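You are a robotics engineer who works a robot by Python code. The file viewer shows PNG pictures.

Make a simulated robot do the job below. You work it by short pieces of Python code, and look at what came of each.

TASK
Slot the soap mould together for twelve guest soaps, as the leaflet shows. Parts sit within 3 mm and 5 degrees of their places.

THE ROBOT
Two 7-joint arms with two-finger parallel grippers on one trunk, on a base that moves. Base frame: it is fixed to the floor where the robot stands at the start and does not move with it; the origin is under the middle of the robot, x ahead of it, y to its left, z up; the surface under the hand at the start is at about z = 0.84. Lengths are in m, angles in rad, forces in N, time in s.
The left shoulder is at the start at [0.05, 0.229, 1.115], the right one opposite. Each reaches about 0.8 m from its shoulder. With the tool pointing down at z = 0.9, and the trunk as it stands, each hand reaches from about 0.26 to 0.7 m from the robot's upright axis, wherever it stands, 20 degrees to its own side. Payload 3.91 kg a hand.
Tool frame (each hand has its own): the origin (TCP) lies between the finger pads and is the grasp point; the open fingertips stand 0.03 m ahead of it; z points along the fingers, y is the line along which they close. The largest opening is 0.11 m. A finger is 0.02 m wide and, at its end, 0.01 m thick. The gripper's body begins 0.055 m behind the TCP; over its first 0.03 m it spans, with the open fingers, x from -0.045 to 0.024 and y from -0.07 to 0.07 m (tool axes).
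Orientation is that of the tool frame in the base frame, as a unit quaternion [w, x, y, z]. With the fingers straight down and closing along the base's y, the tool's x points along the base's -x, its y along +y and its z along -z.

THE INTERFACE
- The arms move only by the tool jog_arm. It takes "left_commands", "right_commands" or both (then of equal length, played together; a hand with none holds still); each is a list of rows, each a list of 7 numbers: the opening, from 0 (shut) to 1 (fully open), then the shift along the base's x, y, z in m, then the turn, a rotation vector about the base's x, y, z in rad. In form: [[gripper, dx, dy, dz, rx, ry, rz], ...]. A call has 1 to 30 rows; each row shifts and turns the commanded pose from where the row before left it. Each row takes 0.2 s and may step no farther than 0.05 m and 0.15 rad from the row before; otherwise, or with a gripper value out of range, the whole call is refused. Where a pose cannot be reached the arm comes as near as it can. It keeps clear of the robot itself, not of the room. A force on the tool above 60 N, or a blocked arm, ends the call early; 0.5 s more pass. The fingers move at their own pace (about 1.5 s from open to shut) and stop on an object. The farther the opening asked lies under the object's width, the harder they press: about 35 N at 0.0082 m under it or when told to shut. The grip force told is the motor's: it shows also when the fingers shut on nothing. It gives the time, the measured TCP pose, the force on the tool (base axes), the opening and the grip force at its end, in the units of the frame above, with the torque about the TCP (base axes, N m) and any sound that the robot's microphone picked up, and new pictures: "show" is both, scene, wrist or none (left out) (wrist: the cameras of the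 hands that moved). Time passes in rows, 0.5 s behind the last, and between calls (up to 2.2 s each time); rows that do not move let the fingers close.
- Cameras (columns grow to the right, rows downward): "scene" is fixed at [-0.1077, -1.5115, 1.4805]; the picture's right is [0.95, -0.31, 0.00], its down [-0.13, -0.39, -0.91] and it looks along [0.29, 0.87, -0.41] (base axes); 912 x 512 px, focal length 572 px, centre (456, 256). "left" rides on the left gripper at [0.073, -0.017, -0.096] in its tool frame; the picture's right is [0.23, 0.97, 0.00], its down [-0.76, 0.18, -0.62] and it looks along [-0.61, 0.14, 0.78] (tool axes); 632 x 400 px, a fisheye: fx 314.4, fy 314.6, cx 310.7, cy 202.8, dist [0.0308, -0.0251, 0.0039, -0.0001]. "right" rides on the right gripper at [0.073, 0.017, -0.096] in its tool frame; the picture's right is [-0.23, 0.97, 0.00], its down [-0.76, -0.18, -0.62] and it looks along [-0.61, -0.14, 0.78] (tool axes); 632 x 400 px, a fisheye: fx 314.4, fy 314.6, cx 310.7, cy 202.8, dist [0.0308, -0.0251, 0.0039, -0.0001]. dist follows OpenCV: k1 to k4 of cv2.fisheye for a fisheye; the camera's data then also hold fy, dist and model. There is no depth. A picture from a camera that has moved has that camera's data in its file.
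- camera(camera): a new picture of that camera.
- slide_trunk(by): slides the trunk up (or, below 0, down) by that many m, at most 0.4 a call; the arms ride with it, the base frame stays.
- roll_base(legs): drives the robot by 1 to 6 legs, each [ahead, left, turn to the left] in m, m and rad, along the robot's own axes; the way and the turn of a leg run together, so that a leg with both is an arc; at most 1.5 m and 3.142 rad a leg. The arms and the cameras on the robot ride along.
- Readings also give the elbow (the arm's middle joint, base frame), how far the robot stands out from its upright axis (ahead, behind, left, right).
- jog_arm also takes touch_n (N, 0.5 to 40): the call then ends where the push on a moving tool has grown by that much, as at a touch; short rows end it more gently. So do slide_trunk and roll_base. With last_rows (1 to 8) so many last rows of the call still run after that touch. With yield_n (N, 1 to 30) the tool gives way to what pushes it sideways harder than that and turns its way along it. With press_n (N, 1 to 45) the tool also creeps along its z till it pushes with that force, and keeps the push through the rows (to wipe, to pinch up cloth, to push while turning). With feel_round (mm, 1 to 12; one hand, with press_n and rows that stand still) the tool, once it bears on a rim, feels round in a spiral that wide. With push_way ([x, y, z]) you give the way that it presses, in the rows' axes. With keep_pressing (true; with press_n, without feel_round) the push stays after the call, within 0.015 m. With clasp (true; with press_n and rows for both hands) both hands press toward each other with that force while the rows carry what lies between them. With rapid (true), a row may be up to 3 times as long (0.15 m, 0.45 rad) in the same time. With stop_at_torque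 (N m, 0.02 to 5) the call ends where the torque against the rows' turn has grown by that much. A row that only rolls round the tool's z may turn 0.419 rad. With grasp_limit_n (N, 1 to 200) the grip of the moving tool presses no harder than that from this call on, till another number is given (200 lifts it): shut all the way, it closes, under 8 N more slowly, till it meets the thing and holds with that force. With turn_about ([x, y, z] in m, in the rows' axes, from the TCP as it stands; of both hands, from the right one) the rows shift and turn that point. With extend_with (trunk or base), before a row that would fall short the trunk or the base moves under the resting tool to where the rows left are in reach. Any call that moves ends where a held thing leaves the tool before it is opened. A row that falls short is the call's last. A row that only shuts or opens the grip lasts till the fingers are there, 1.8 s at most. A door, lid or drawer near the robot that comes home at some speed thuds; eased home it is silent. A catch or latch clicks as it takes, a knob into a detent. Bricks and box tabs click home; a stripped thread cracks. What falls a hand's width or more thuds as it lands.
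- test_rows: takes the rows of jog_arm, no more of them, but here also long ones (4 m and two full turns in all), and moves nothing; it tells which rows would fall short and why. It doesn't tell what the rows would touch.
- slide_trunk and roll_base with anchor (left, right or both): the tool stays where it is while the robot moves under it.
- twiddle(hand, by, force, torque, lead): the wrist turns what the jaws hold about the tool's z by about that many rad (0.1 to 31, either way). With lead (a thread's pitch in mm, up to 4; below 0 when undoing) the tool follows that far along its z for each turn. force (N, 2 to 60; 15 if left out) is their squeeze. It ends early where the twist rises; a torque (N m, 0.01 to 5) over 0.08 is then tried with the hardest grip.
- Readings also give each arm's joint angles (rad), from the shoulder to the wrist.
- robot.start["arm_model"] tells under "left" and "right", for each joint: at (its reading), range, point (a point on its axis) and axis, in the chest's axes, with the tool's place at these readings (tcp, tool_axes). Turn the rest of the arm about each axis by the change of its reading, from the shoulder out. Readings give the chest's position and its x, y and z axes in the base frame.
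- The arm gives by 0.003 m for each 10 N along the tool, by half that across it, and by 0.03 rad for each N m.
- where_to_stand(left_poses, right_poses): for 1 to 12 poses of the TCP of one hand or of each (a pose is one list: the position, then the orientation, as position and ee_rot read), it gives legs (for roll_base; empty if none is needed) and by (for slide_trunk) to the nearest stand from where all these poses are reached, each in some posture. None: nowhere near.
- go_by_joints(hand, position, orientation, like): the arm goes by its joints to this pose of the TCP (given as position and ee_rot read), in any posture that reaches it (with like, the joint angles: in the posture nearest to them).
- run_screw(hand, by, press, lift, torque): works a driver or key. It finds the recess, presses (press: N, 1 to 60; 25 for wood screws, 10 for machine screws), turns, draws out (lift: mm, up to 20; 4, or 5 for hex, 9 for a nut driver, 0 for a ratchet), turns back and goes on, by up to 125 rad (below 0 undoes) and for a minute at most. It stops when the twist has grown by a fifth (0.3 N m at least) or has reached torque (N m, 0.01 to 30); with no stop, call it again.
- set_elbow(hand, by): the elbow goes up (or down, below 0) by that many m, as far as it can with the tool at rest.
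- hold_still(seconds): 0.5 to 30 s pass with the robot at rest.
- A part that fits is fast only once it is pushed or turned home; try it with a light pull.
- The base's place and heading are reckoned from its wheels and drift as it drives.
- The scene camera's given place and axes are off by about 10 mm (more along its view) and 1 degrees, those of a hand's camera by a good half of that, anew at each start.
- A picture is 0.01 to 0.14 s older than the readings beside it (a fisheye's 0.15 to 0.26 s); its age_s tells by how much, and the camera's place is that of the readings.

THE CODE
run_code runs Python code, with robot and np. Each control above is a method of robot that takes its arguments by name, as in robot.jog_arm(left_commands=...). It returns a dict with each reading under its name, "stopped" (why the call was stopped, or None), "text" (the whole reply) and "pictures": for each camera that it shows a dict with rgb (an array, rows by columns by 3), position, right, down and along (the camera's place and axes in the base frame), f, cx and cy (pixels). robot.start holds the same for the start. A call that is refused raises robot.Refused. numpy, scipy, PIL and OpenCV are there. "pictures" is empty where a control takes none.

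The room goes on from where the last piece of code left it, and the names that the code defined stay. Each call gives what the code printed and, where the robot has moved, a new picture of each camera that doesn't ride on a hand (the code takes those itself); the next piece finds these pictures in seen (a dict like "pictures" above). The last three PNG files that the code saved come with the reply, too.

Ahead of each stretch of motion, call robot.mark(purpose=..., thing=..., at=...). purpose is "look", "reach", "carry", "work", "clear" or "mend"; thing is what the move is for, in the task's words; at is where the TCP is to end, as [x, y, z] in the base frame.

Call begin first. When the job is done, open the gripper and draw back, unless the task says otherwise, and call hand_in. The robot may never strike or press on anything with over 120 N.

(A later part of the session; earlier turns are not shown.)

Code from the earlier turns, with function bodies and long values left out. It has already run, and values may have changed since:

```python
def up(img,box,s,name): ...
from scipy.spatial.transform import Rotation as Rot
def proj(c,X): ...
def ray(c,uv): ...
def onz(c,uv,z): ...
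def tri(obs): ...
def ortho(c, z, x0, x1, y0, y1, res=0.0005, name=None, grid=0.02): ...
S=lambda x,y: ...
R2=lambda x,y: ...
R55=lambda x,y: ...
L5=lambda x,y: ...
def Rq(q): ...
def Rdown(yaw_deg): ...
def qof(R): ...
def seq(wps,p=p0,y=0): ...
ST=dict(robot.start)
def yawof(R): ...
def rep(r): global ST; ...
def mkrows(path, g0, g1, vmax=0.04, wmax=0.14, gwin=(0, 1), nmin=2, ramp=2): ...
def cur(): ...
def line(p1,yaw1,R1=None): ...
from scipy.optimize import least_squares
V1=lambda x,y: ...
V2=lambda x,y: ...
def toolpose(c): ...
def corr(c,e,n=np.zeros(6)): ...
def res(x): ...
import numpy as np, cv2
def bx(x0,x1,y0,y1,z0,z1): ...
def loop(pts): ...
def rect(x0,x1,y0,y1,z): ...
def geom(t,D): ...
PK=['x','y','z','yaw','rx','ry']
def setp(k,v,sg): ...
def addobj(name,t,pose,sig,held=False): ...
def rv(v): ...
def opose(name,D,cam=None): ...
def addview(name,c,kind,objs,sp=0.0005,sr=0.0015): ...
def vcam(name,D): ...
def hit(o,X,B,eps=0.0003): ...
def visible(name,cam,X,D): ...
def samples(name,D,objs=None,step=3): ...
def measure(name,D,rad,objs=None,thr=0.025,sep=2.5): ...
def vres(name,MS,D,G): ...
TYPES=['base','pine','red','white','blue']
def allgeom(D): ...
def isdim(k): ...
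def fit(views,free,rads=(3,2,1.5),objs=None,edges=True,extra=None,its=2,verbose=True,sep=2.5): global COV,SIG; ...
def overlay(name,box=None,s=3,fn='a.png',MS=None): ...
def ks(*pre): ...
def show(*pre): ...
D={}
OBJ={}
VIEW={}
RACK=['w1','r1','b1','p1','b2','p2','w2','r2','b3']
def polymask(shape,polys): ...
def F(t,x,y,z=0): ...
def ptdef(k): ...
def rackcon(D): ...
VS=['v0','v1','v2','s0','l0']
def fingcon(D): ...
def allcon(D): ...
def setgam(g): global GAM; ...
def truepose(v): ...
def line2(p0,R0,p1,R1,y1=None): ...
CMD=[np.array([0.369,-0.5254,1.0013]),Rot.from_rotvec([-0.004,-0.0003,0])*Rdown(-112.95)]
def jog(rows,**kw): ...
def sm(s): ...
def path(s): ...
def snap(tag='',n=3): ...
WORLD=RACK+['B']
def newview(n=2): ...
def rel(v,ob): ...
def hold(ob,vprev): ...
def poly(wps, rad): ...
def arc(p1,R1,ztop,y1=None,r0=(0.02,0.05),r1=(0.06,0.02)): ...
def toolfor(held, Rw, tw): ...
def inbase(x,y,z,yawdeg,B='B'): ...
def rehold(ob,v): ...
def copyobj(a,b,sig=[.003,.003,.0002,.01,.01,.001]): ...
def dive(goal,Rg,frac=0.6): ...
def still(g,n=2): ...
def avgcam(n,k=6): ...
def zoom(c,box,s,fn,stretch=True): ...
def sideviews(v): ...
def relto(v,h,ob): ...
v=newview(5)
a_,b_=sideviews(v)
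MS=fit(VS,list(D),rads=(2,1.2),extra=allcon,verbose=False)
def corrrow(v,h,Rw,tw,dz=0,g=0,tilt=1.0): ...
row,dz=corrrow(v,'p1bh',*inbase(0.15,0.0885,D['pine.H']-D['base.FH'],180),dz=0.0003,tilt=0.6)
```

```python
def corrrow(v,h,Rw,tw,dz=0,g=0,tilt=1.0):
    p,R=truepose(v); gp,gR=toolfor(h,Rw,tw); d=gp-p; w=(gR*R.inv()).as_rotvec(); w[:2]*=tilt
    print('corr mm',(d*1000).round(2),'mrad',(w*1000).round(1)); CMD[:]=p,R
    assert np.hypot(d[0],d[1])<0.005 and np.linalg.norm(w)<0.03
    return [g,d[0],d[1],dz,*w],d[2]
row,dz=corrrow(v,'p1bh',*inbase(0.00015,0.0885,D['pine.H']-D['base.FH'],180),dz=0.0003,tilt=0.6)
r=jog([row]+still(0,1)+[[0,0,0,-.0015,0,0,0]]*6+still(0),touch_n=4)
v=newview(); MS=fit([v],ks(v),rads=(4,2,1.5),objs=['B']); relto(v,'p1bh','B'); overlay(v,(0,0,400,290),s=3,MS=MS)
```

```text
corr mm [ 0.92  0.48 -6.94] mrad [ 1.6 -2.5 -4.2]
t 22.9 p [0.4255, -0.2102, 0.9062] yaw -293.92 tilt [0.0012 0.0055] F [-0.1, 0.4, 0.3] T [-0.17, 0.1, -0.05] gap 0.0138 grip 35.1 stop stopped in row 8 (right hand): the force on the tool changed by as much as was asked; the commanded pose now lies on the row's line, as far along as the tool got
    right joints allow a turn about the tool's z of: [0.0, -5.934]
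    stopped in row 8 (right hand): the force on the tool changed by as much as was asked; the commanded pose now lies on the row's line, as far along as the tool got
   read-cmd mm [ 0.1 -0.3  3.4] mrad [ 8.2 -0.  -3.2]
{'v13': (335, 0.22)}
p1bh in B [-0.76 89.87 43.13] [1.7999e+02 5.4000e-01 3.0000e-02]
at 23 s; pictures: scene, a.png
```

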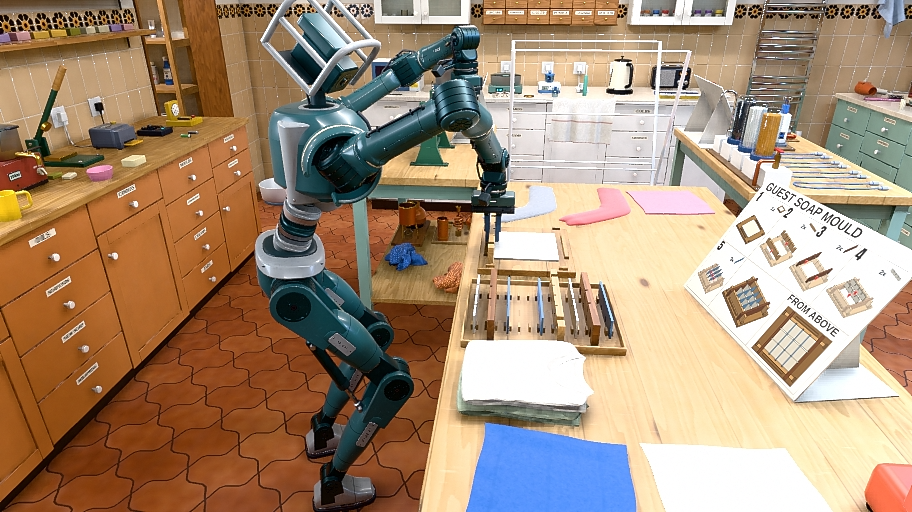

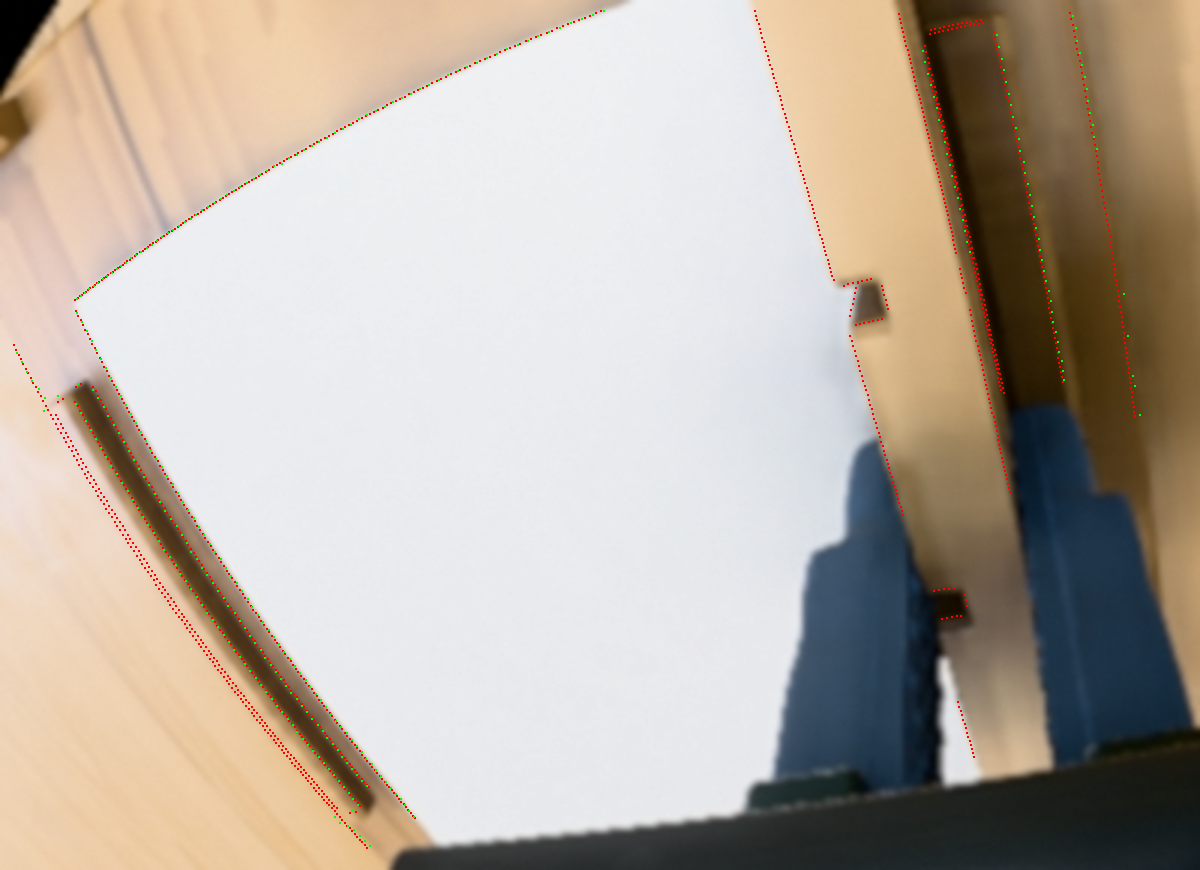

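```python
a=D['B.yaw']-np.pi/2; U=np.array([np.cos(a),np.sin(a),0]); V=np.array([-np.sin(a),np.cos(a),0]); Z=np.array([0,0,1.])
robot.mark(purpose='work',thing='first long wall of the soap mould',at=[0.4255,-0.2102,0.9045])
CMD[:]=truepose(v)
r=jog([[0,0,0,-.0008,*(-0.003*U)]]*2+still(0,3))
v=newview(); MS=fit([v],ks(v),rads=(4,2,1.5),objs=['B'],sep=4); relto(v,'p1bh','B')
```

```text
t 23.9 p [0.4255, -0.2098, 0.9062] yaw -293.83 tilt [0.0067 0.0044] F [-2.4, 0.0, 2.1] T [0.33, -0.05, 0.09] gap 0.0138 grip 34.9 stop None
    left_mean force: [-0.08, -0.18, 0.02]
    right_mean force: [-1.81, -0.45, 2.23]
    right joints allow a turn about the tool's z of: [0.0, -5.934]
   read-cmd mm [1.7 0.4 2.9] mrad [ 3.  -2.  -1.2]
{'v14': (322, 0.14)}
p1bh in B [-0.41 89.32 43.06] [1.7999e+02 4.6000e-01 9.0000e-02]
at 24 s; pictures: scene
```

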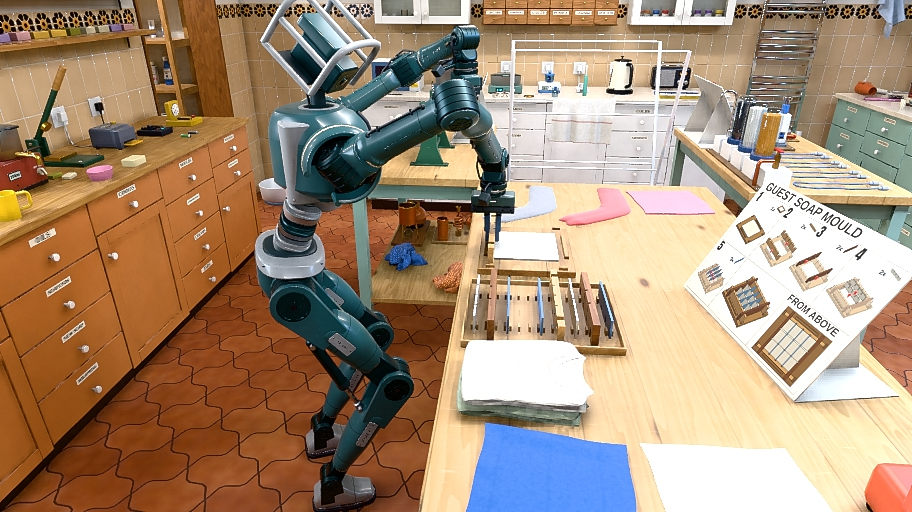

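```python
def test(wps):
    p,R=cur(); t=robot.test_rows(right_commands=seq(wps,p,yawof(R))); print(t['text'])
def up3(p,z=0.98): return (p[0],p[1],z)
def pk(p,y): return [(up3(p),y),(tuple(p),y),(up3(p),y)]
p,R=cur()
pp2=opose('p2',D)[1]; far=inbase(0,-.0885,.041,0)[1]; lft=inbase(.093,0,.041,0)[1]; rgt=inbase(-.093,0,.041,0)[1]
r1=opose('r1',D)[1]; r2=opose('r2',D)[1]
test([(up3(p),-293.8)]+pk(pp2,-293.8)+pk(far,-293.8)+pk(r2,-293.8)+pk(lft,-203.7)+pk(r1,-113.8)+pk(rgt,-203.7))
test([(up3(p),-293.8)]+pk(pp2,-293.8)+pk(far,-293.8)+pk(r1,-293.8)+pk(lft,-203.7)+pk(r2,-113.8)+pk(rgt,-203.7))
print(ST['right_joint angles'],ST['right_elbow'])
AM=robot.start['arm_model']['right']
def fk(q):
    T=np.eye(4); pts=[]
    for i in range(7):
        R=rv(np.array(AM['axis'][i])*(q[i]-AM['at'][i])); pt=np.array(AM['point'][i]); pts.append((T@np.r_[pt,1])[:3])
        M=np.eye(4); M[:3,:3]=R; M[:3,3]=pt-R@pt; T=T@M
    c=np.array(ST['chest position'])
    return (T@np.r_[AM['tcp'],1])[:3]+c, T[:3,:3]@np.array(AM['tool_axes']).T, np.array(pts)+c
print(fk(ST['right_joint angles']))
def ik(p,y,ez,q0):
    f=lambda q:np.r_[fk(q)[0]-p,(Rot.from_matrix(fk(q)[1])*Rdown(y).inv()).as_rotvec(),(fk(q)[2][3,2]-ez)*.1]
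    return least_squares(f,q0).x
for nm_,P_,y in [('here',p,-293.8),('p2',pp2,-293.8),('far',far,-293.8),('lft',lft,-203.7),('r1',r1,-203)]:
    q=ST['right_joint angles']
    for ez in (1.25,1.2,1.15,1.1): q=ik(P_,y,ez,q); print(nm_,ez,q.round(2))
```

```text
right hand would fall short: row 5, 6, 7, 12, 13, 14 (row 5: joint 1, 2 at its end (1 is at the shoulder); short by 0.009 m and 0.0 rad; another posture of the arm reaches the last pose; with extend_with the robot looks for a place from which the rows are in reach)
right hand would fall short: row 5, 6, 7, 12, 13, 14, 15 (row 5: joint 1, 2 at its end (1 is at the shoulder); short by 0.009 m and 0.0 rad; another posture of the arm reaches the last pose; with extend_with the robot looks for a place from which the rows are in reach)
[-0.888, 2.532, 0.604, 1.95, -1.162, 0.927, 2.918] [0.2628, -0.3964, 1.2656]
(array([ 0.42503775, -0.20897633,  0.90578914]), array([[-0.40537772, -0.91413581,  0.00496602],
       [-0.91411866,  0.40540262,  0.00598563],
       [-0.00748492, -0.00211307, -0.99996976]]), array([[ 0.0495    , -0.1637    ,  1.1159    ],
       [ 0.0495    , -0.2281    ,  1.1159    ],
       [ 0.10865786, -0.28136183,  1.16406115],
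       [ 0.26213589, -0.39628077,  1.26759664],
       [ 0.32586609, -0.34150686,  1.21697747],
       [ 0.42410473, -0.21009907,  1.09578353],
       [ 0.42437282, -0.20977205,  1.04078515]]))
here 1.25 [-0.95  2.47  0.7   1.94 -1.23  1.01  2.95]
here 1.2 [-1.14  2.34  0.97  1.94 -1.39  1.21  3.01]
here 1.15 [-1.38  2.26  1.27  1.94 -1.51  1.39  3.03]
here 1.1 [-1.65  2.24  1.6   1.94 -1.63  1.56  3.03]
p2 1.25 [-0.75  2.29 -0.15  1.3  -0.59  0.93  1.61]
p2 1.2 [-0.78  2.01  0.25  1.3  -1.08  1.14  1.83]
p2 1.15 [-1.06  1.84  0.8   1.3  -1.37  1.33  1.91]
p2 1.1 [-1.8   1.78  1.76  1.3  -1.61  1.52  1.92]
far 1.25 [-1.07  3.06 -0.05  1.1  -0.    0.97  1.89]
far 1.2 [-1.21  2.66  0.73  1.1  -0.94  1.17  2.33]
far 1.15 [-1.41  2.54  1.18  1.1  -1.32  1.37  2.43]
far 1.1 [-1.64  2.51  1.62  1.1  -1.62  1.56  2.45]
lft 1.25 [-1.06  2.9   0.57  1.36 -0.75  0.98  1.  ]
lft 1.2 [-1.24  2.72  0.94  1.36 -1.14  1.19  1.17]
lft 1.15 [-1.43  2.64  1.27  1.36 -1.4   1.38  1.23]
lft 1.1 [-1.63  2.61  1.6   1.36 -1.62  1.56  1.24]
r1 1.25 [-3.06  1.09  2.53  1.92 -1.22  0.96  0.47]
r1 1.2 [-2.73  1.25  2.37  1.92 -1.39  1.16  0.53]
r1 1.15 [-2.17  1.35  1.96  1.92 -1.52  1.35  0.55]
r1 1.1 [-1.34  1.36  1.28  1.92 -1.64  1.52  0.55]
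at 24 s; pictures: scene
```

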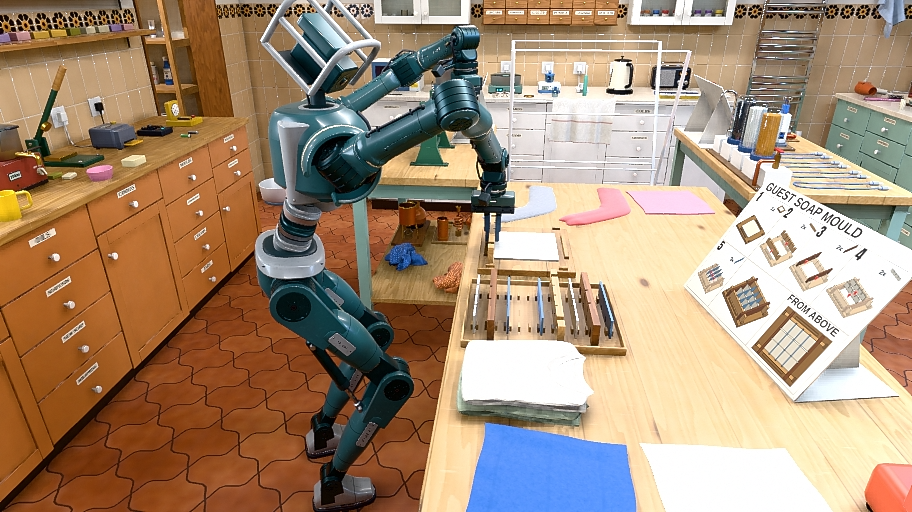

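```python
RG=np.array(AM['range'])
def marg(q): return np.minimum(q-RG[:,0],RG[:,1]-q).min()
w1=opose('w1',D)[1]; b3=opose('b3',D)[1]; ctr=inbase(0,0,.041,0)[1]
for nm_,P_,y in [('p2up',up3(pp2,1.02),-293.8),('p2',pp2,-293.8),('far',far,-293.8),('lft',lft,-203.7),('rgt',rgt,-203.7),('r1',r1,-113),('w1',w1,-113),('w1up',up3(w1),-113),('b3',b3,-113),('ctr',ctr,-113)]:
    q=np.array([1.3,1.0,-1.3,1.4,-1.6,1.6,np.radians(-y-175)])
    for ez in (1.0,1.05,1.1,1.15): q=ik(np.array(P_),y,ez,q); print(nm_,ez,q.round(2),round(marg(q),2))
```

```text
p2up 1.0 [ 1.02  0.65  0.36  1.25 -3.14  2.39  1.26] -0.39
p2up 1.05 [ 0.99  1.09 -0.27  1.25 -2.15  2.17  1.79] -0.16
p2up 1.1 [ 1.3   1.28 -0.87  1.25 -1.8   1.96  1.89] 0.05
p2up 1.15 [ 1.98  1.32 -1.8   1.25 -1.53  1.77  1.91] 0.24
p2 1.0 [ 0.58  1.07 -0.15  1.3  -2.13  1.89  1.81] 0.12
p2 1.05 [ 0.76  1.26 -0.58  1.3  -1.85  1.7   1.9 ] 0.31
p2 1.1 [ 1.34  1.36 -1.38  1.3  -1.61  1.52  1.92] 0.49
p2 1.15 [ 2.08  1.3  -2.35  1.3  -1.37  1.33  1.91] 0.22
far 1.0 [ 1.1   0.44 -0.61  1.1  -2.34  1.94  2.28] 0.07
far 1.05 [ 1.29  0.59 -1.08  1.1  -1.93  1.75  2.41] 0.26
far 1.1 [ 1.51  0.64 -1.52  1.1  -1.62  1.56  2.45] 0.45
far 1.15 [ 1.73  0.61 -1.96  1.1  -1.32  1.37  2.43] 0.57
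lft 1.0 [ 1.12  0.4  -0.88  1.36 -2.12  1.93  1.13] 0.08
lft 1.05 [ 1.31  0.5  -1.22  1.36 -1.85  1.74  1.21] 0.27
lft 1.1 [ 1.51  0.53 -1.54  1.36 -1.62  1.56  1.24] 0.45
lft 1.15 [ 1.71  0.51 -1.87  1.36 -1.4   1.38  1.23] 0.63
rgt 1.0 [ 0.89  0.9  -0.68  1.7  -1.95  1.92  0.96] 0.09
rgt 1.05 [ 1.14  1.02 -1.05  1.7  -1.78  1.74  1.02] 0.27
rgt 1.1 [ 1.47  1.07 -1.5   1.7  -1.62  1.56  1.04] 0.45
rgt 1.15 [ 1.81  1.04 -1.96  1.7  -1.47  1.38  1.04] 0.61
r1 1.0 [ 2.73  2.   -2.5   1.92 -1.89  1.88 -1.09] 0.06
r1 1.05 [ 2.4   1.87 -2.32  1.92 -1.76  1.7  -1.04] 0.25
r1 1.1 [ 1.8   1.78 -1.86  1.92 -1.64  1.52 -1.02] 0.48
r1 1.15 [ 0.97  1.79 -1.18  1.92 -1.52  1.35 -1.02] 0.59
w1 1.0 [ 2.52  2.06 -2.34  2.04 -1.87  1.85 -1.07] 0.15
w1 1.05 [ 2.19  1.95 -2.15  2.04 -1.76  1.68 -1.02] 0.33
w1 1.1 [ 1.72  1.88 -1.81  2.04 -1.66  1.5  -1.  ] 0.47
w1 1.15 [ 1.14  1.87 -1.37  2.04 -1.55  1.33 -0.99] 0.47
w1up 1.0 [ 2.84  2.01 -2.3   2.03 -1.77  2.19 -1.02] -0.18
w1up 1.05 [ 2.4   1.9  -2.02  2.03 -1.64  1.99 -0.99] 0.02
w1up 1.1 [ 1.81  1.85 -1.57  2.03 -1.53  1.8  -0.99] 0.2
w1up 1.15 [ 1.24  1.89 -1.14  2.03 -1.43  1.63 -1.  ] 0.38
b3 1.0 [ 1.24  0.65  0.2   0.41 -3.14  1.71 -1.84] -0.28
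b3 1.05 [ 1.26  0.65  0.19  0.37 -3.14  1.69 -1.84] -0.28
b3 1.1 [ 1.52  0.5   1.7   0.35 -4.8   1.49 -2.02] -1.93
b3 1.15 [ 1.73  0.67  3.05  0.37 -6.28  1.32 -1.84] -3.42
ctr 1.0 [ 1.04  0.67 -0.84  1.58 -2.    1.92 -0.49] 0.09
ctr 1.05 [ 1.25  0.77 -1.18  1.58 -1.8   1.74 -0.43] 0.27
ctr 1.1 [ 1.5   0.81 -1.53  1.58 -1.62  1.56 -0.4 ] 0.45
ctr 1.15 [ 1.75  0.79 -1.89  1.58 -1.45  1.38 -0.41] 0.63
at 24 s; pictures: none, as the robot has not moved
```

```python
G14=0.027/0.11
robot.mark(purpose='clear',thing='first long wall of the soap mould',at=[0.4255,-0.2098,0.986])
jog([[G14,0,0,0,0,0,0]])
def place(h,name,x,y,z,yaw):
    WORLD.remove(h); R,t=inbase(x,y,z,yaw)
    addobj(name,OBJ[h]['t'],[*t,D['B.yaw']+np.radians(yaw),0,0],[.001,.001,.002,.005,.015,.005]); WORLD.append(name)
place('p1bh','PN',0,.0885,D['pine.H']-D['base.FH'],180)
v=newview(); MS=fit([v],ks(v),rads=(4,2,1.5),objs=['B'],sep=4); MS=fit([v],ks(v,'PN'),rads=(4,2,1.5)); relto(v,'PN','B'); overlay(v,(0,0,400,290),s=3,MS=MS)
assert ST['right_finger_gap']>0.024
rep(robot.slide_trunk(by=0.08))
print(ST['chest position'],ST['right_joint angles'],ST['robot x, y, heading'])
q0=np.array(ST['right_joint angles'])
for ez in (1.08,1.1,1.13):
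    q1=ik(np.array(up3(pp2,0.985)),-293.8,ez,np.array([.8,1.1,-.5,1.3,-1.9,1.8,1.85])); print(q1.round(2))
    for s_ in np.linspace(0,1,9):
        p_,R_,J_=fk(q0+(q1-q0)*s_); print('   ',p_.round(3),R_[:,2].round(2),J_[3].round(2))
```

```text
t 25.4 p [0.4256, -0.2099, 0.9062] yaw -293.83 tilt [0.0067 0.0044] F [0.5, 1.1, -0.5] T [0.05, -0.02, 0.03] gap 0.0268 grip 0.0 stop None
    left_mean force: [0.25, -0.07, 0.09]
    right_mean force: [0.29, 0.34, 0.18]
    right joints allow a turn about the tool's z of: [0.0, -5.934]
   read-cmd mm [1.8 0.3 2.9] mrad [ 3.  -2.  -1.2]
{'v15': (334, 0.15)}
{'v15': (506, 0.14)}
PN in B [-0.35 89.44 43.15] [-1.7996e+02  1.3000e-01 -1.5000e-01]
t 26.9 p [0.4257, -0.2101, 0.986] yaw -293.83 tilt [0.0067 0.0044] F [-0.7, 0.2, 0.2] T [0.02, -0.01, -0.01] gap 0.0268 grip 0.0 stop None
[0.0011, -0.0004, 1.1957] [-0.892, 2.531, 0.606, 1.951, -1.169, 0.927, 2.922] [-0.0025, 0.0005, 0.002]
[ 0.59  1.06 -0.12  1.32 -2.14  1.93  1.81]
    [ 0.427 -0.21   0.984] [ 0.01  0.   -1.  ] [ 0.26 -0.4   1.35]
    [ 0.47  -0.312  1.044] [ 0.16 -0.1  -0.98] [ 0.21 -0.44  1.36]
    [ 0.476 -0.413  1.094] [ 0.25 -0.2  -0.95] [ 0.16 -0.48  1.34]
    [ 0.457 -0.501  1.119] [ 0.27 -0.26 -0.93] [ 0.11 -0.51  1.31]
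    [ 0.427 -0.569  1.116] [ 0.24 -0.28 -0.93] [ 0.08 -0.53  1.27]
    [ 0.402 -0.609  1.089] [ 0.2  -0.25 -0.95] [ 0.07 -0.54  1.21]
    [ 0.392 -0.62   1.05 ] [ 0.14 -0.17 -0.98] [ 0.08 -0.54  1.16]
    [ 0.403 -0.604  1.01 ] [ 0.07 -0.08 -0.99] [ 0.11 -0.52  1.11]
    [ 0.43  -0.566  0.985] [ 0. -0. -1.] [ 0.15 -0.5   1.08]
[ 0.63  1.15 -0.27  1.32 -2.02  1.85  1.86]
    [ 0.427 -0.21   0.984] [ 0.01  0.   -1.  ] [ 0.26 -0.4   1.35]
    [ 0.468 -0.313  1.042] [ 0.15 -0.1  -0.98] [ 0.21 -0.44  1.36]
    [ 0.473 -0.412  1.089] [ 0.23 -0.19 -0.95] [ 0.16 -0.48  1.35]
    [ 0.454 -0.499  1.113] [ 0.25 -0.25 -0.94] [ 0.11 -0.51  1.32]
    [ 0.425 -0.564  1.109] [ 0.22 -0.26 -0.94] [ 0.08 -0.53  1.28]
    [ 0.401 -0.603  1.084] [ 0.18 -0.22 -0.96] [ 0.07 -0.54  1.23]
    [ 0.392 -0.615  1.046] [ 0.13 -0.15 -0.98] [ 0.08 -0.54  1.18]
    [ 0.403 -0.601  1.009] [ 0.07 -0.07 -1.  ] [ 0.1  -0.53  1.13]
    [ 0.43  -0.566  0.985] [ 0. -0. -1.] [ 0.14 -0.51  1.1 ]
[ 0.75  1.25 -0.54  1.32 -1.86  1.74  1.9 ]
    [ 0.427 -0.21   0.984] [ 0.01  0.   -1.  ] [ 0.26 -0.4   1.35]
    [ 0.465 -0.317  1.04 ] [ 0.14 -0.11 -0.98] [ 0.21 -0.44  1.36]
    [ 0.468 -0.418  1.085] [ 0.21 -0.19 -0.96] [ 0.16 -0.47  1.36]
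    [ 0.446 -0.504  1.107] [ 0.22 -0.24 -0.95] [ 0.11 -0.5   1.33]
    [ 0.416 -0.566  1.102] [ 0.2  -0.24 -0.95] [ 0.08 -0.52  1.29]
    [ 0.394 -0.602  1.075] [ 0.16 -0.19 -0.97] [ 0.06 -0.54  1.25]
    [ 0.388 -0.611  1.038] [ 0.11 -0.12 -0.99] [ 0.07 -0.54  1.2 ]
    [ 0.401 -0.597  1.004] [ 0.06 -0.05 -1.  ] [ 0.1  -0.53  1.16]
    [ 0.43  -0.566  0.985] [ 0. -0. -1.] [ 0.14 -0.52  1.13]
at 27 s; pictures: scene, a.png
```

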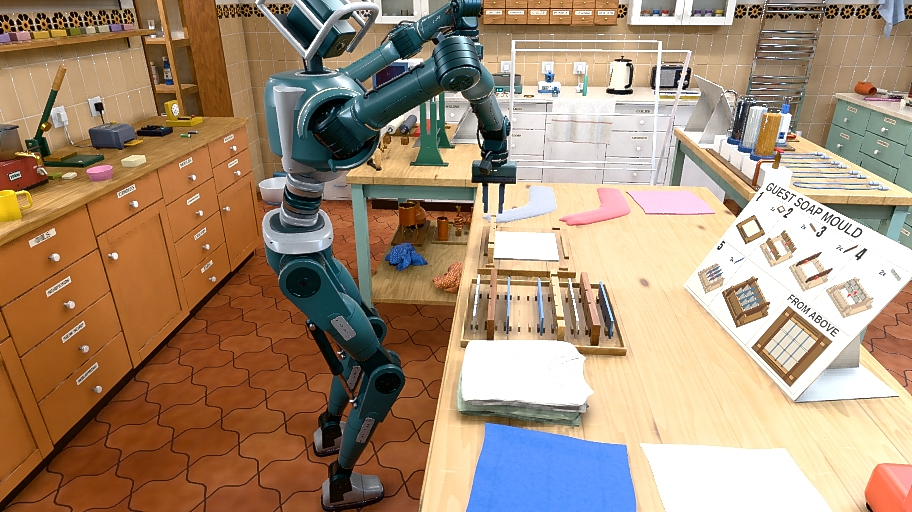

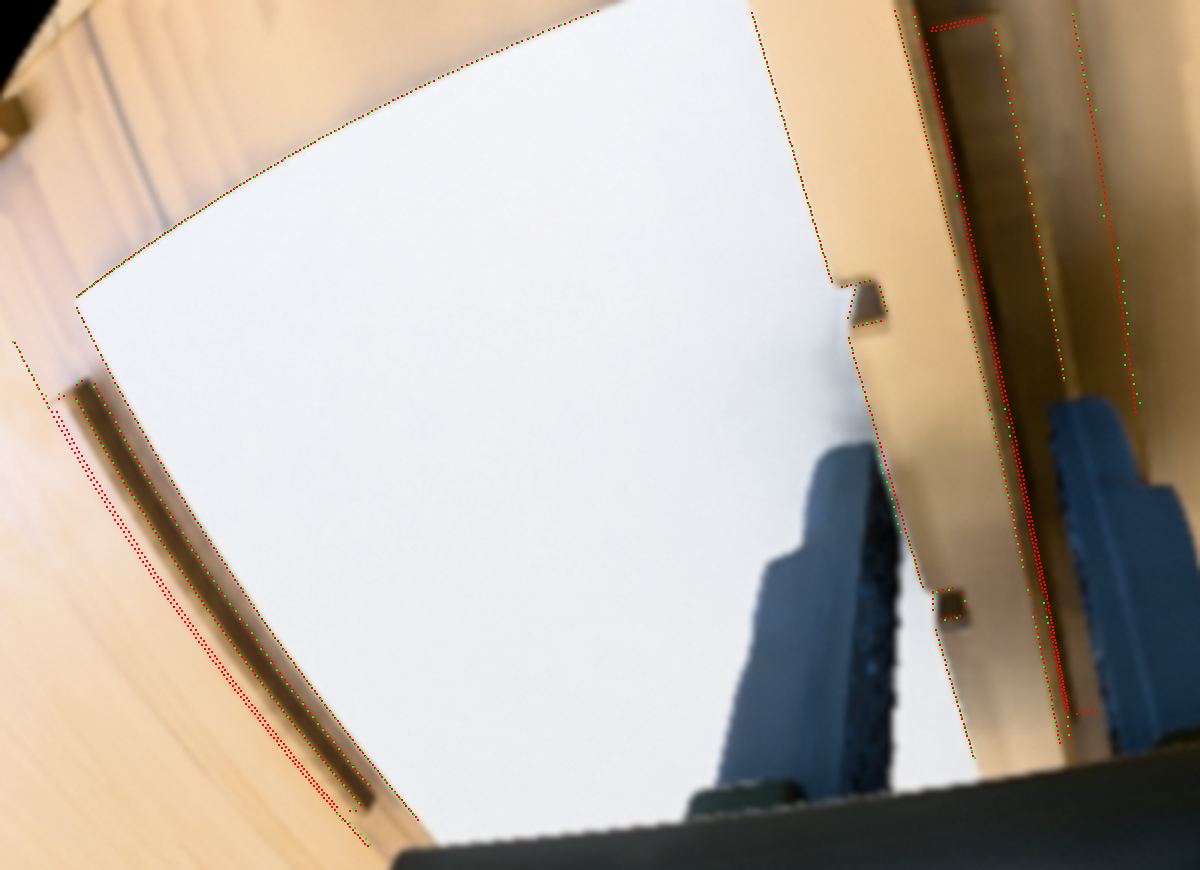

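```python
v=newview(4); MS=fit([v],ks(v),rads=(5,3,2,1.5),sep=3); MS=fit([v,'v15'],ks(v,'v15','PN'),rads=(2,1.5)); relto(v,'PN','B'); overlay(v,(0,0,400,290),s=3,MS=MS); show(v)
q1=ik(np.array(up3(pp2,0.98)),-293.8,1.11,np.array([.8,1.1,-.5,1.3,-1.9,1.8,1.85]))
robot.mark(purpose='reach',thing='second long wall of the soap mould',at=[float(pp2[0]),float(pp2[1]),0.891])
r=rep(robot.go_by_joints(hand='right',position=[float(a) for a in up3(pp2,0.98)],orientation=[float(a) for a in qof(Rdown(np.degrees(D['p2.yaw'])))],like=[float(a) for a in q1]))
print(ST['right_joint angles'],ST['right_elbow'],ST['chest position'])
test(pk(pp2,-293.8)+pk(far,-293.8)+pk(r2,-293.8)+pk(lft,-203.7)+pk(r1,-113.8)+pk(rgt,-203.7)+pk(w1,-113.8)+pk(ctr,-113.8))
```

```text
{'v16': (577, 0.21)}
{'v16': (577, 0.19), 'v15': (507, 0.14)}
PN in B [-0.2  89.54 42.97] [1.7999e+02 1.7000e-01 4.0000e-02]
v16 n0=-0.32(0.19) n1=-1.26(0.19) n2=0.82(0.25) n3=-4.00(0.99) n4=-3.98(1.42) n5=-0.87(0.74)
t 30.4 p [0.4292, -0.5648, 0.9793] yaw -293.57 tilt [0. 0.] F [1.3, 0.3, 0.0] T [-0.01, 0.0, 0.03] gap 0.0268 grip 0.0 stop None
[0.661, 1.192, -0.372, 1.311, -1.95, 1.791, 1.871] [0.139, -0.5145, 1.1114] [0.0001, -0.0003, 1.1952]
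every row is in reach
at 30 s; pictures: scene, a.png
```

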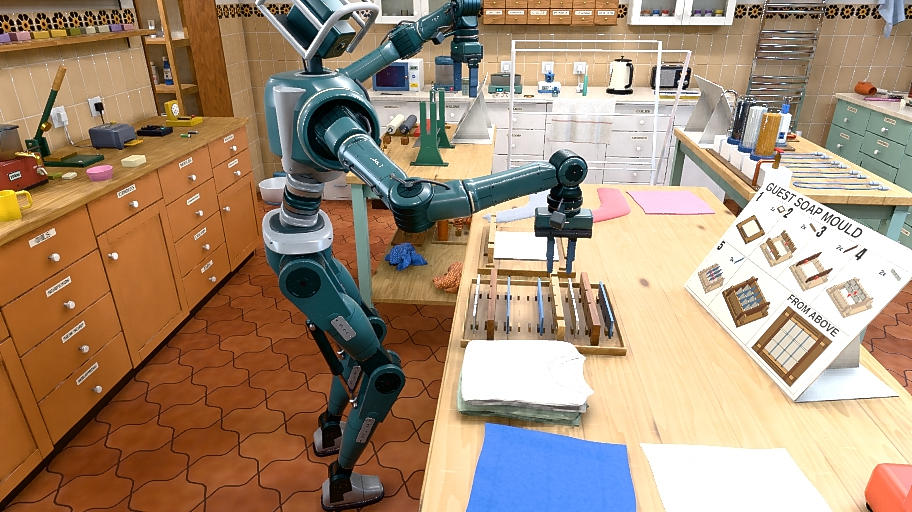

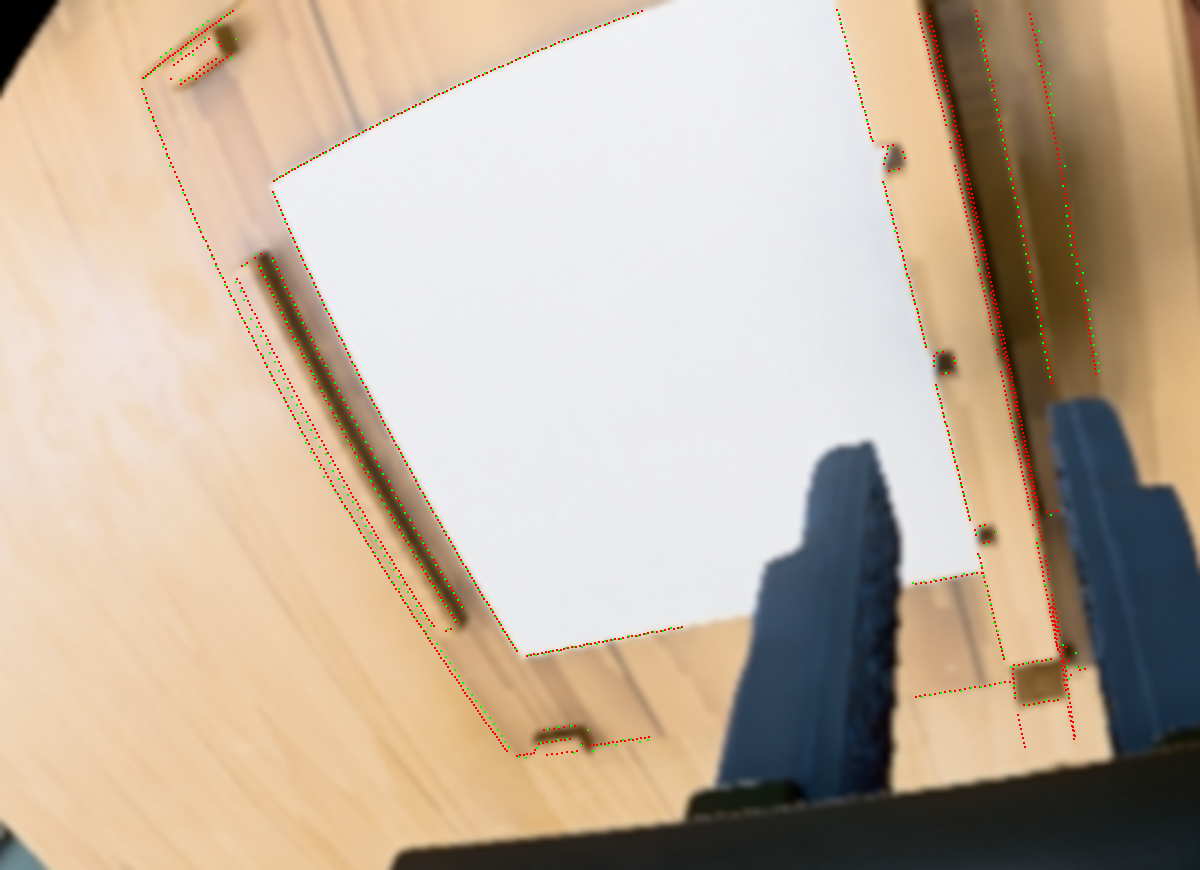

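```python
v=newview(4); MS=fit([v],ks(v),rads=(6,4,2,1.5),sep=3); show(v)
for x in ['v3','v6','v9','v11','v12','l12','s12','v13','v14']: VS.remove(x)
def allfree():
    used=set(VS)|{o for x in VS for o in VIEW[x]['objs']}
    return [k for k in D if (k.split('.')[0] not in VIEW and k.split('.')[0] not in OBJ) or k.split('.')[0] in used]
MS=fit(VS,allfree(),rads=(2.5,1.5,1.2),extra=allcon)
show('E','G',*TYPES,'B','p2',v,'v16'); relto(v,'PN','B'); overlay(v,s=2.2,MS=MS)
```

```text
{'v17': (1116, 0.14)}
v17 n0=0.88(0.06) n1=0.81(0.08) n2=0.45(0.04) n3=3.31(0.60) n4=0.37(0.47) n5=2.08(0.24)
{'v0': (965, 0.18), 'v1': (1154, 0.16), 'v2': (1397, 0.13), 's0': (324, 0.21), 'l0': (478, 0.18), 'v4': (1636, 0.11), 'v5': (1263, 0.11), 'v7': (1644, 0.11), 'v8': (1613, 0.11), 'v10': (561, 0.16), 'l10': (215, 0.23), 's10': (260, 0.18), 'v15': (498, 0.13), 'v16': (553, 0.18), 'v17': (1153, 0.12)}
E E0=4.71(0.22) E1=-5.38(0.21) E2=-7.38(0.26) E3=0.80(1.27) E4=-2.40(1.38) E5=-5.07(1.42) Ef=-1.40(0.76) Ecx=223.23(325.03) Ecy=607.87(350.77)
G pitchA=44.18(0.07) pitchB=55.61(0.12) GW=5.04(0.04) GD=5.03(0.03)
base FL=173.19(0.30) FW=163.42(0.30) FH=6.26(0.12) L=276.34(0.47) W=239.03(0.40) H=17.45(0.29) RL=138.40(0.43) RY=97.23(0.17) RW=10.18(0.12) RH=7.02(0.10) SX=126.71(0.24) SW=6.72(0.31) SY=89.75(0.27) SL=21.33(0.46)
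pine L=249.13(0.41) T=13.92(0.03) H=49.36(0.15) NX=93.32(0.16) NW=14.94(0.15) ND=24.27(0.26)
red L=228.36(0.38) T=13.81(0.03) H=49.62(0.14) NX=88.27(0.16) NW=15.12(0.13) ND=24.48(0.21)
white L=181.91(0.29) T=4.06(0.02) H=43.50(0.15) NW=5.13(0.05) ND=21.69(0.09)
blue L=172.02(0.30) T=3.88(0.02) H=43.62(0.15) NW=5.37(0.19) ND=21.14(0.27)
B x=507.07(0.39) y=-245.49(0.37) z=864.06(0.38) yaw=66.28(0.08) rx=0.00(0.02) ry=-0.01(0.02)
p2 x=429.90(0.30) y=-566.12(0.32) z=893.47(0.32) yaw=66.19(0.08) rx=0.25(0.09) ry=0.01(0.03)
v17 n0=0.66(0.34) n1=0.46(0.39) n2=0.28(0.26) n3=2.58(1.34) n4=0.36(1.36) n5=1.29(1.15)
v16 n0=0.02(0.39) n1=-1.35(0.39) n2=1.03(0.37) n3=-4.76(1.53) n4=-3.60(1.75) n5=-1.46(1.45)
PN in B [-0.13 89.58 43.01] [-1.7999e+02  1.8000e-01  6.0000e-02]
at 30 s; pictures: a.png
```

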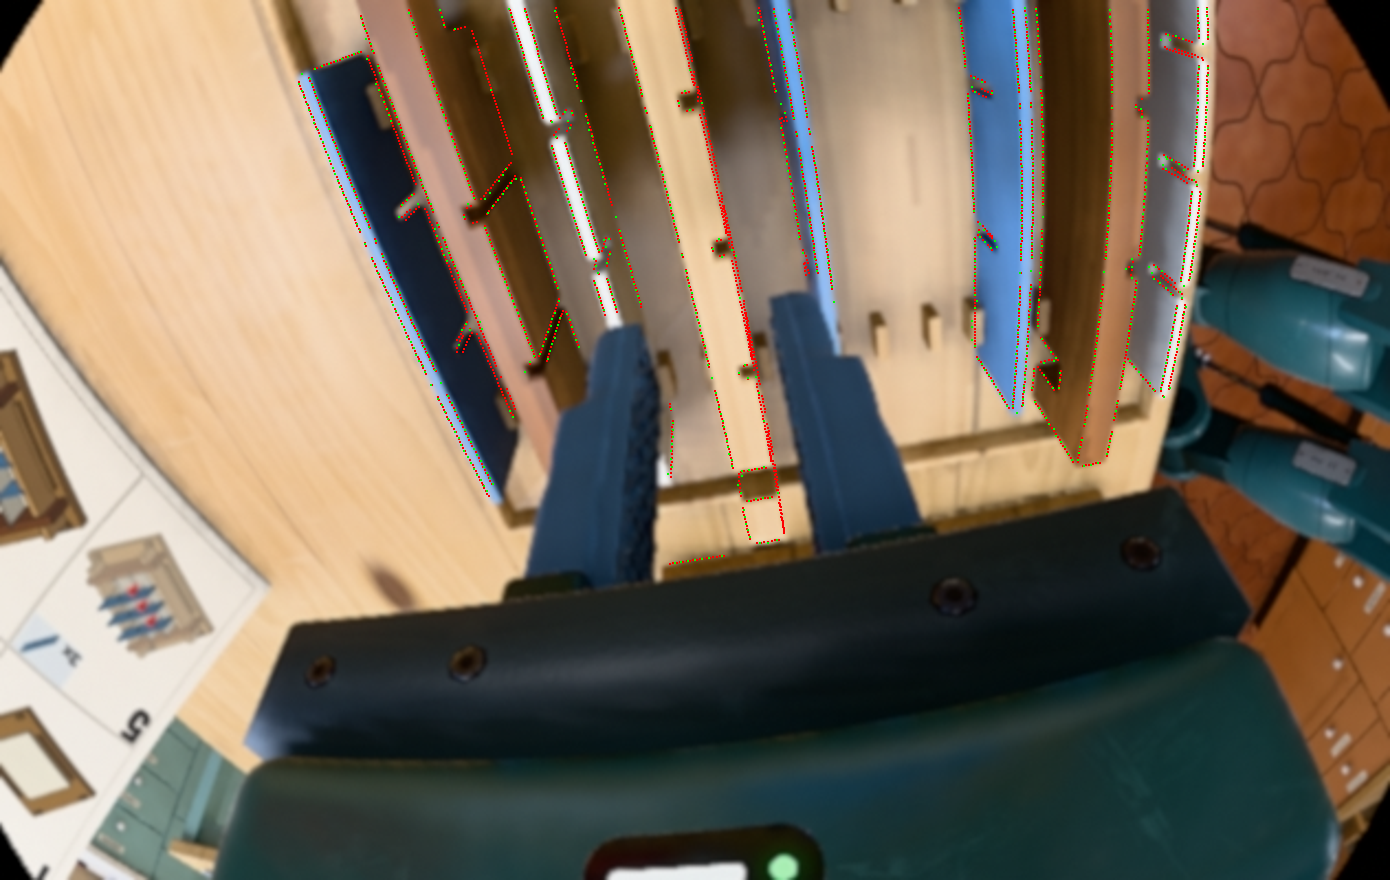

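```python
def inrack(): return [o for o in WORLD if o in RACK]
def gripit(ob,tol=0.0012):
    v=newview(1); fit([v],ks(v),rads=(6,4,2,1.5),verbose=False); VS.remove(v)
    t,R=rel(v,ob); e=R.as_euler('ZYX',degrees=True); print('before grip',(t*1000).round(2),e.round(2))
    assert abs(t[1])<tol and abs((e[0]+90)%180-90)<0.8
    jog([[0,0,0,0,0,0,0]])
    hold(ob,v); v=newview(3); fit([v],ks(v),rads=(4,2,1.5),objs=inrack()+['B'],verbose=False); MS=rehold(ob,v); show(v,ob+'h'); CMD[:]=truepose(v)
    overlay(v,s=2,MS=MS); return v
CMD[:]=truepose(v)
goal=opose('p2',D)[1]+[0,0,-0.0025]; Rg=Rdown(np.degrees(D['p2.yaw'])-360)
jog(mkrows(dive(goal,Rg,0.5),G14,G14,vmax=0.02))
v=gripit('p2')
```

```text
t 32.2 p [0.4304, -0.5667, 0.8919] yaw -294.08 tilt [0. 0.] F [-1.0, 0.2, -0.9] T [0.0, 0.04, 0.03] gap 0.0268 grip 0.0 stop None
    right joints allow a turn about the tool's z of: [1.222, -4.887]
   read-cmd mm [ 0.5 -0.6  0.9] mrad [ 0.  -0.  -4.8]
before grip [0.13 0.44 1.77] [-1.7973e+02 -1.0000e-02  2.2000e-01]
t 33.0 p [0.4304, -0.5667, 0.8917] yaw -294.08 tilt [0. 0.] F [-0.4, 0.7, 0.2] T [0.05, 0.01, -0.02] gap 0.0136 grip 35.4 stop None
    left_mean force: [-0.24, -0.01, -0.2]
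    right_mean force: [-0.04, 0.0, 0.02]
    right joints allow a turn about the tool's z of: [1.222, -4.887]
   read-cmd mm [ 0.5 -0.6  0.7] mrad [ 0.  -0.  -4.8]
{'v19': (1349, 0.15)}
v19 n0=0.17(0.02) n1=-0.22(0.04) n2=-0.83(0.02) n3=2.64(0.41) n4=0.55(0.36) n5=-0.87(0.24)
p2h x=0.12(0.08) y=0.08(0.04) z=2.23(0.16) yaw=-179.72(0.04) rx=-0.09(0.07) ry=0.01(0.06)
at 33 s; pictures: scene, a.png
```

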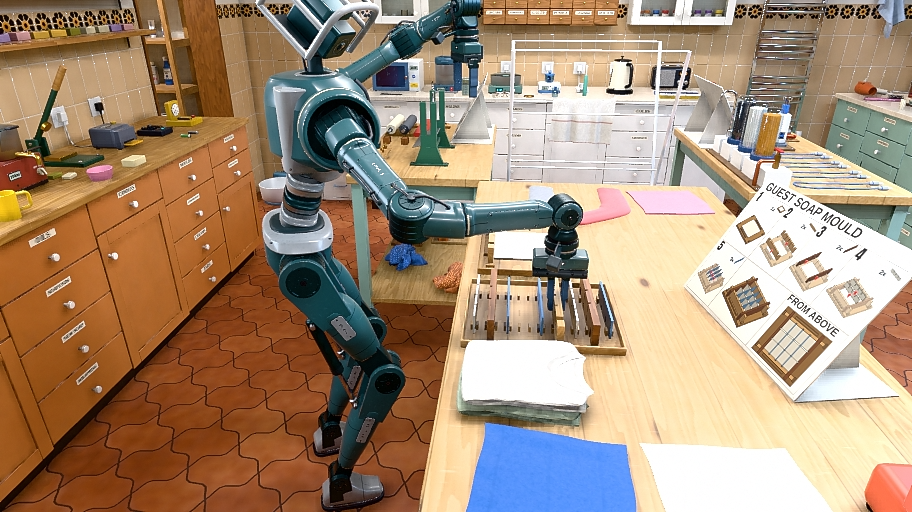

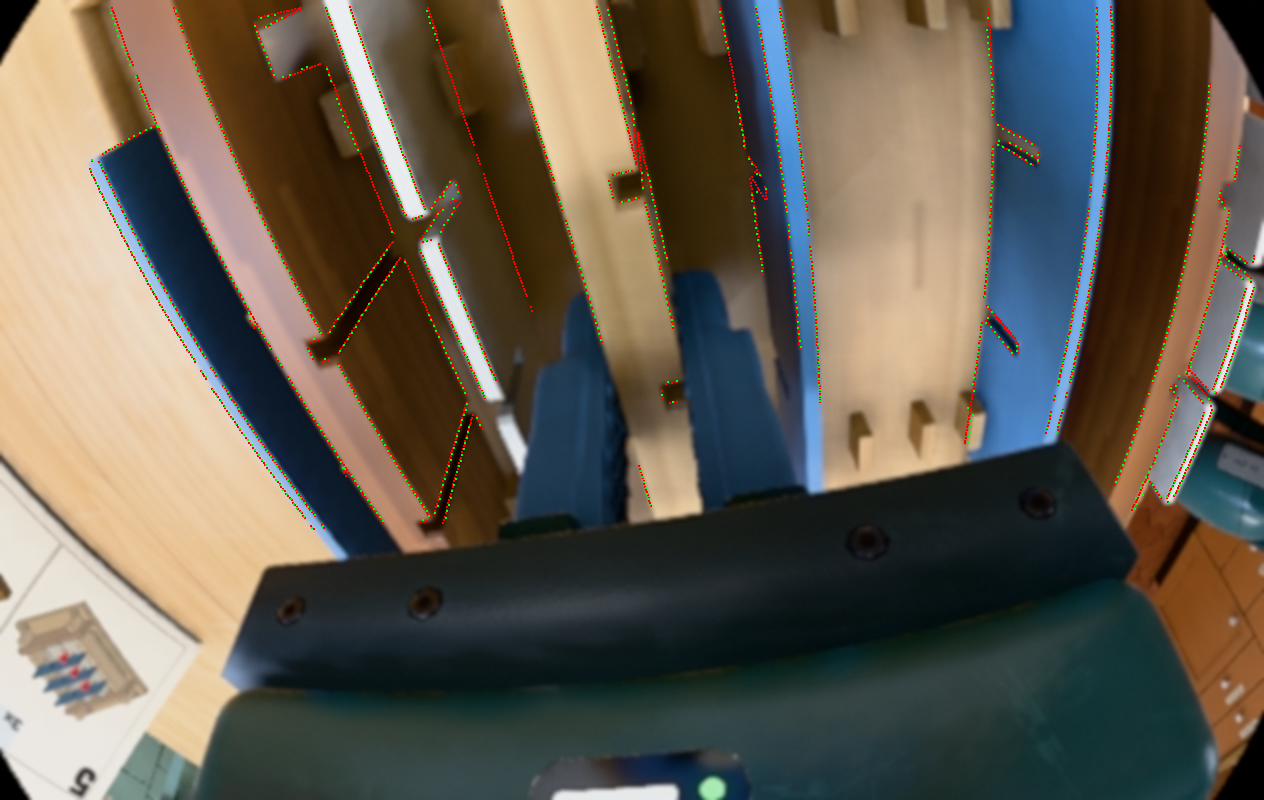

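```python
def carry(h,Rw,tw,hover,ztop,y1=None,vmax=0.03,r1=(.08,.025),r0=(.02,.06)):
    gp,gR=toolfor(h,Rw,tw); keep=[CMD[0].copy(),CMD[1]]
    pre=[[0,0,0,d,0,0,0] for d in(.004,.006,.008)]; CMD[0]=CMD[0]+[0,0,.018]
    rows=pre+mkrows(arc(gp+[0,0,hover],gR,ztop,y1,r0=r0,r1=r1),0,0,vmax=vmax,wmax=0.14,ramp=2)+still(0); CMD[:]=keep
    t=robot.test_rows(right_commands=rows)['text']; print(len(rows),t,gp.round(4),yawof(gR)); assert 'every row' in t
    return rows,[float(a) for a in gp]
ZS=0.043
rows,gp=carry('p2h',*inbase(0,-.089,ZS,0),0.012,0.968)
robot.mark(purpose='carry',thing='second long wall of the soap mould',at=gp)
r=jog(rows); print(ST['right_joint angles'])
```

```text
21 every row is in reach [ 0.5885 -0.2811  0.9048] -293.9929829495951
t 37.3 p [0.5906, -0.2816, 0.9164] yaw -293.51 tilt [-0.0033 -0.0022] F [0.4, -0.2, -1.9] T [-0.04, -0.02, -0.02] gap 0.0136 grip 35.3 stop None
    left_mean force: [0.1, 0.02, 0.18]
    right_mean force: [0.14, 0.29, -1.49]
    right joints allow a turn about the tool's z of: [0.698, -5.411]
   read-cmd mm [ 2.1 -0.5 -0.4] mrad [-3.   2.   8.4]
[1.073, 0.494, -0.834, 1.038, -2.196, 1.723, 2.314]
at 37 s; pictures: scene
```

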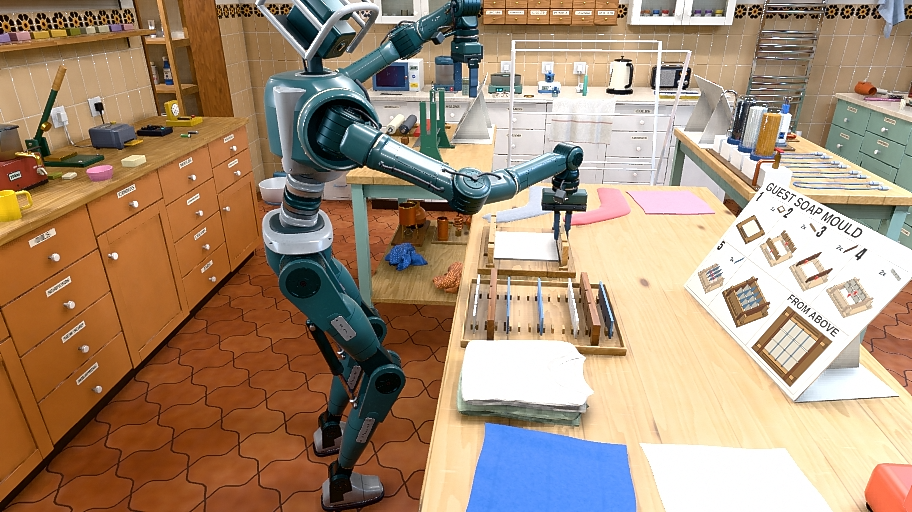

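```python
def placed(): return [o for o in WORLD if o[0].isupper()]
def loosen(h):
    h2=h+'2'; addobj(h2,OBJ[h]['t'],[D[h+'.'+k] for k in PK],[.0002,.0003,.0002,.004,.003,.0015],held=True); WORLD[WORLD.index(h)]=h2; return h2
def look(h,n=4,box=(0,0,632,300),s=2.2):
    v=newview(n); fit([v],ks(v),rads=(6,4),objs=placed(),sep=6,verbose=False); fit([v],ks(v),rads=(3,2),objs=placed(),sep=3.5,verbose=False)
    MS=fit([v],ks(v,h) if h else ks(v),rads=(2,1.5,1.2)); show(v,*([h] if h else [])); overlay(v,box,s=s,MS=MS)
    if h: relto(v,h,'B')
    return v
h=loosen('p2h'); v=look(h)
MS=fit(VS,allfree(),rads=(2,1.2),extra=allcon,verbose=False)
show('E','base','pine','red',h,v); relto(v,'PN','B'); relto(v,h,'B'); overlay(v,(150,0,632,300),s=3,MS=MS)
```

```text
{'v20': (523, 0.32)}
v20 n0=1.32(0.16) n1=1.11(0.23) n2=-0.09(0.24) n3=2.07(1.36) n4=-2.17(1.57) n5=6.18(1.14)
p2h2 x=0.03(0.08) y=0.17(0.05) z=1.96(0.15) yaw=-179.75(0.06) rx=0.04(0.06) ry=-0.03(0.08)
p2h2 in B [  0.97 -90.71  54.16] [ 0.7  -0.04 -0.14]
E E0=4.86(0.19) E1=-5.45(0.18) E2=-7.78(0.22) E3=0.87(1.16) E4=-2.44(1.28) E5=-4.92(1.25) Ef=-0.68(0.69) Ecx=-10.57(306.73) Ecy=635.24(326.13)
base FL=172.84(0.26) FW=162.75(0.27) FH=6.40(0.12) L=275.85(0.42) W=238.78(0.36) H=17.30(0.28) RL=138.00(0.40) RY=97.05(0.15) RW=10.17(0.11) RH=7.01(0.10) SX=126.34(0.22) SW=6.87(0.32) SY=89.47(0.25) SL=20.95(0.45)
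pine L=248.95(0.38) T=13.91(0.02) H=49.37(0.14) NX=93.20(0.14) NW=14.96(0.13) ND=24.48(0.19)
red L=228.27(0.34) T=13.79(0.03) H=49.57(0.12) NX=88.30(0.14) NW=15.09(0.12) ND=24.48(0.13)
p2h2 x=-0.01(0.12) y=0.22(0.10) z=2.05(0.16) yaw=-179.74(0.08) rx=0.10(0.08) ry=-0.02(0.08)
v20 n0=0.84(0.39) n1=0.69(0.41) n2=0.04(0.37) n3=0.74(1.84) n4=0.85(2.00) n5=3.32(1.65)
PN in B [1.000e-02 8.913e+01 4.364e+01] [ 1.7993e+02  7.0000e-02 -1.7000e-01]
p2h2 in B [  0.91 -90.81  53.87] [0.55 0.11 0.06]
at 37 s; pictures: a.png
```

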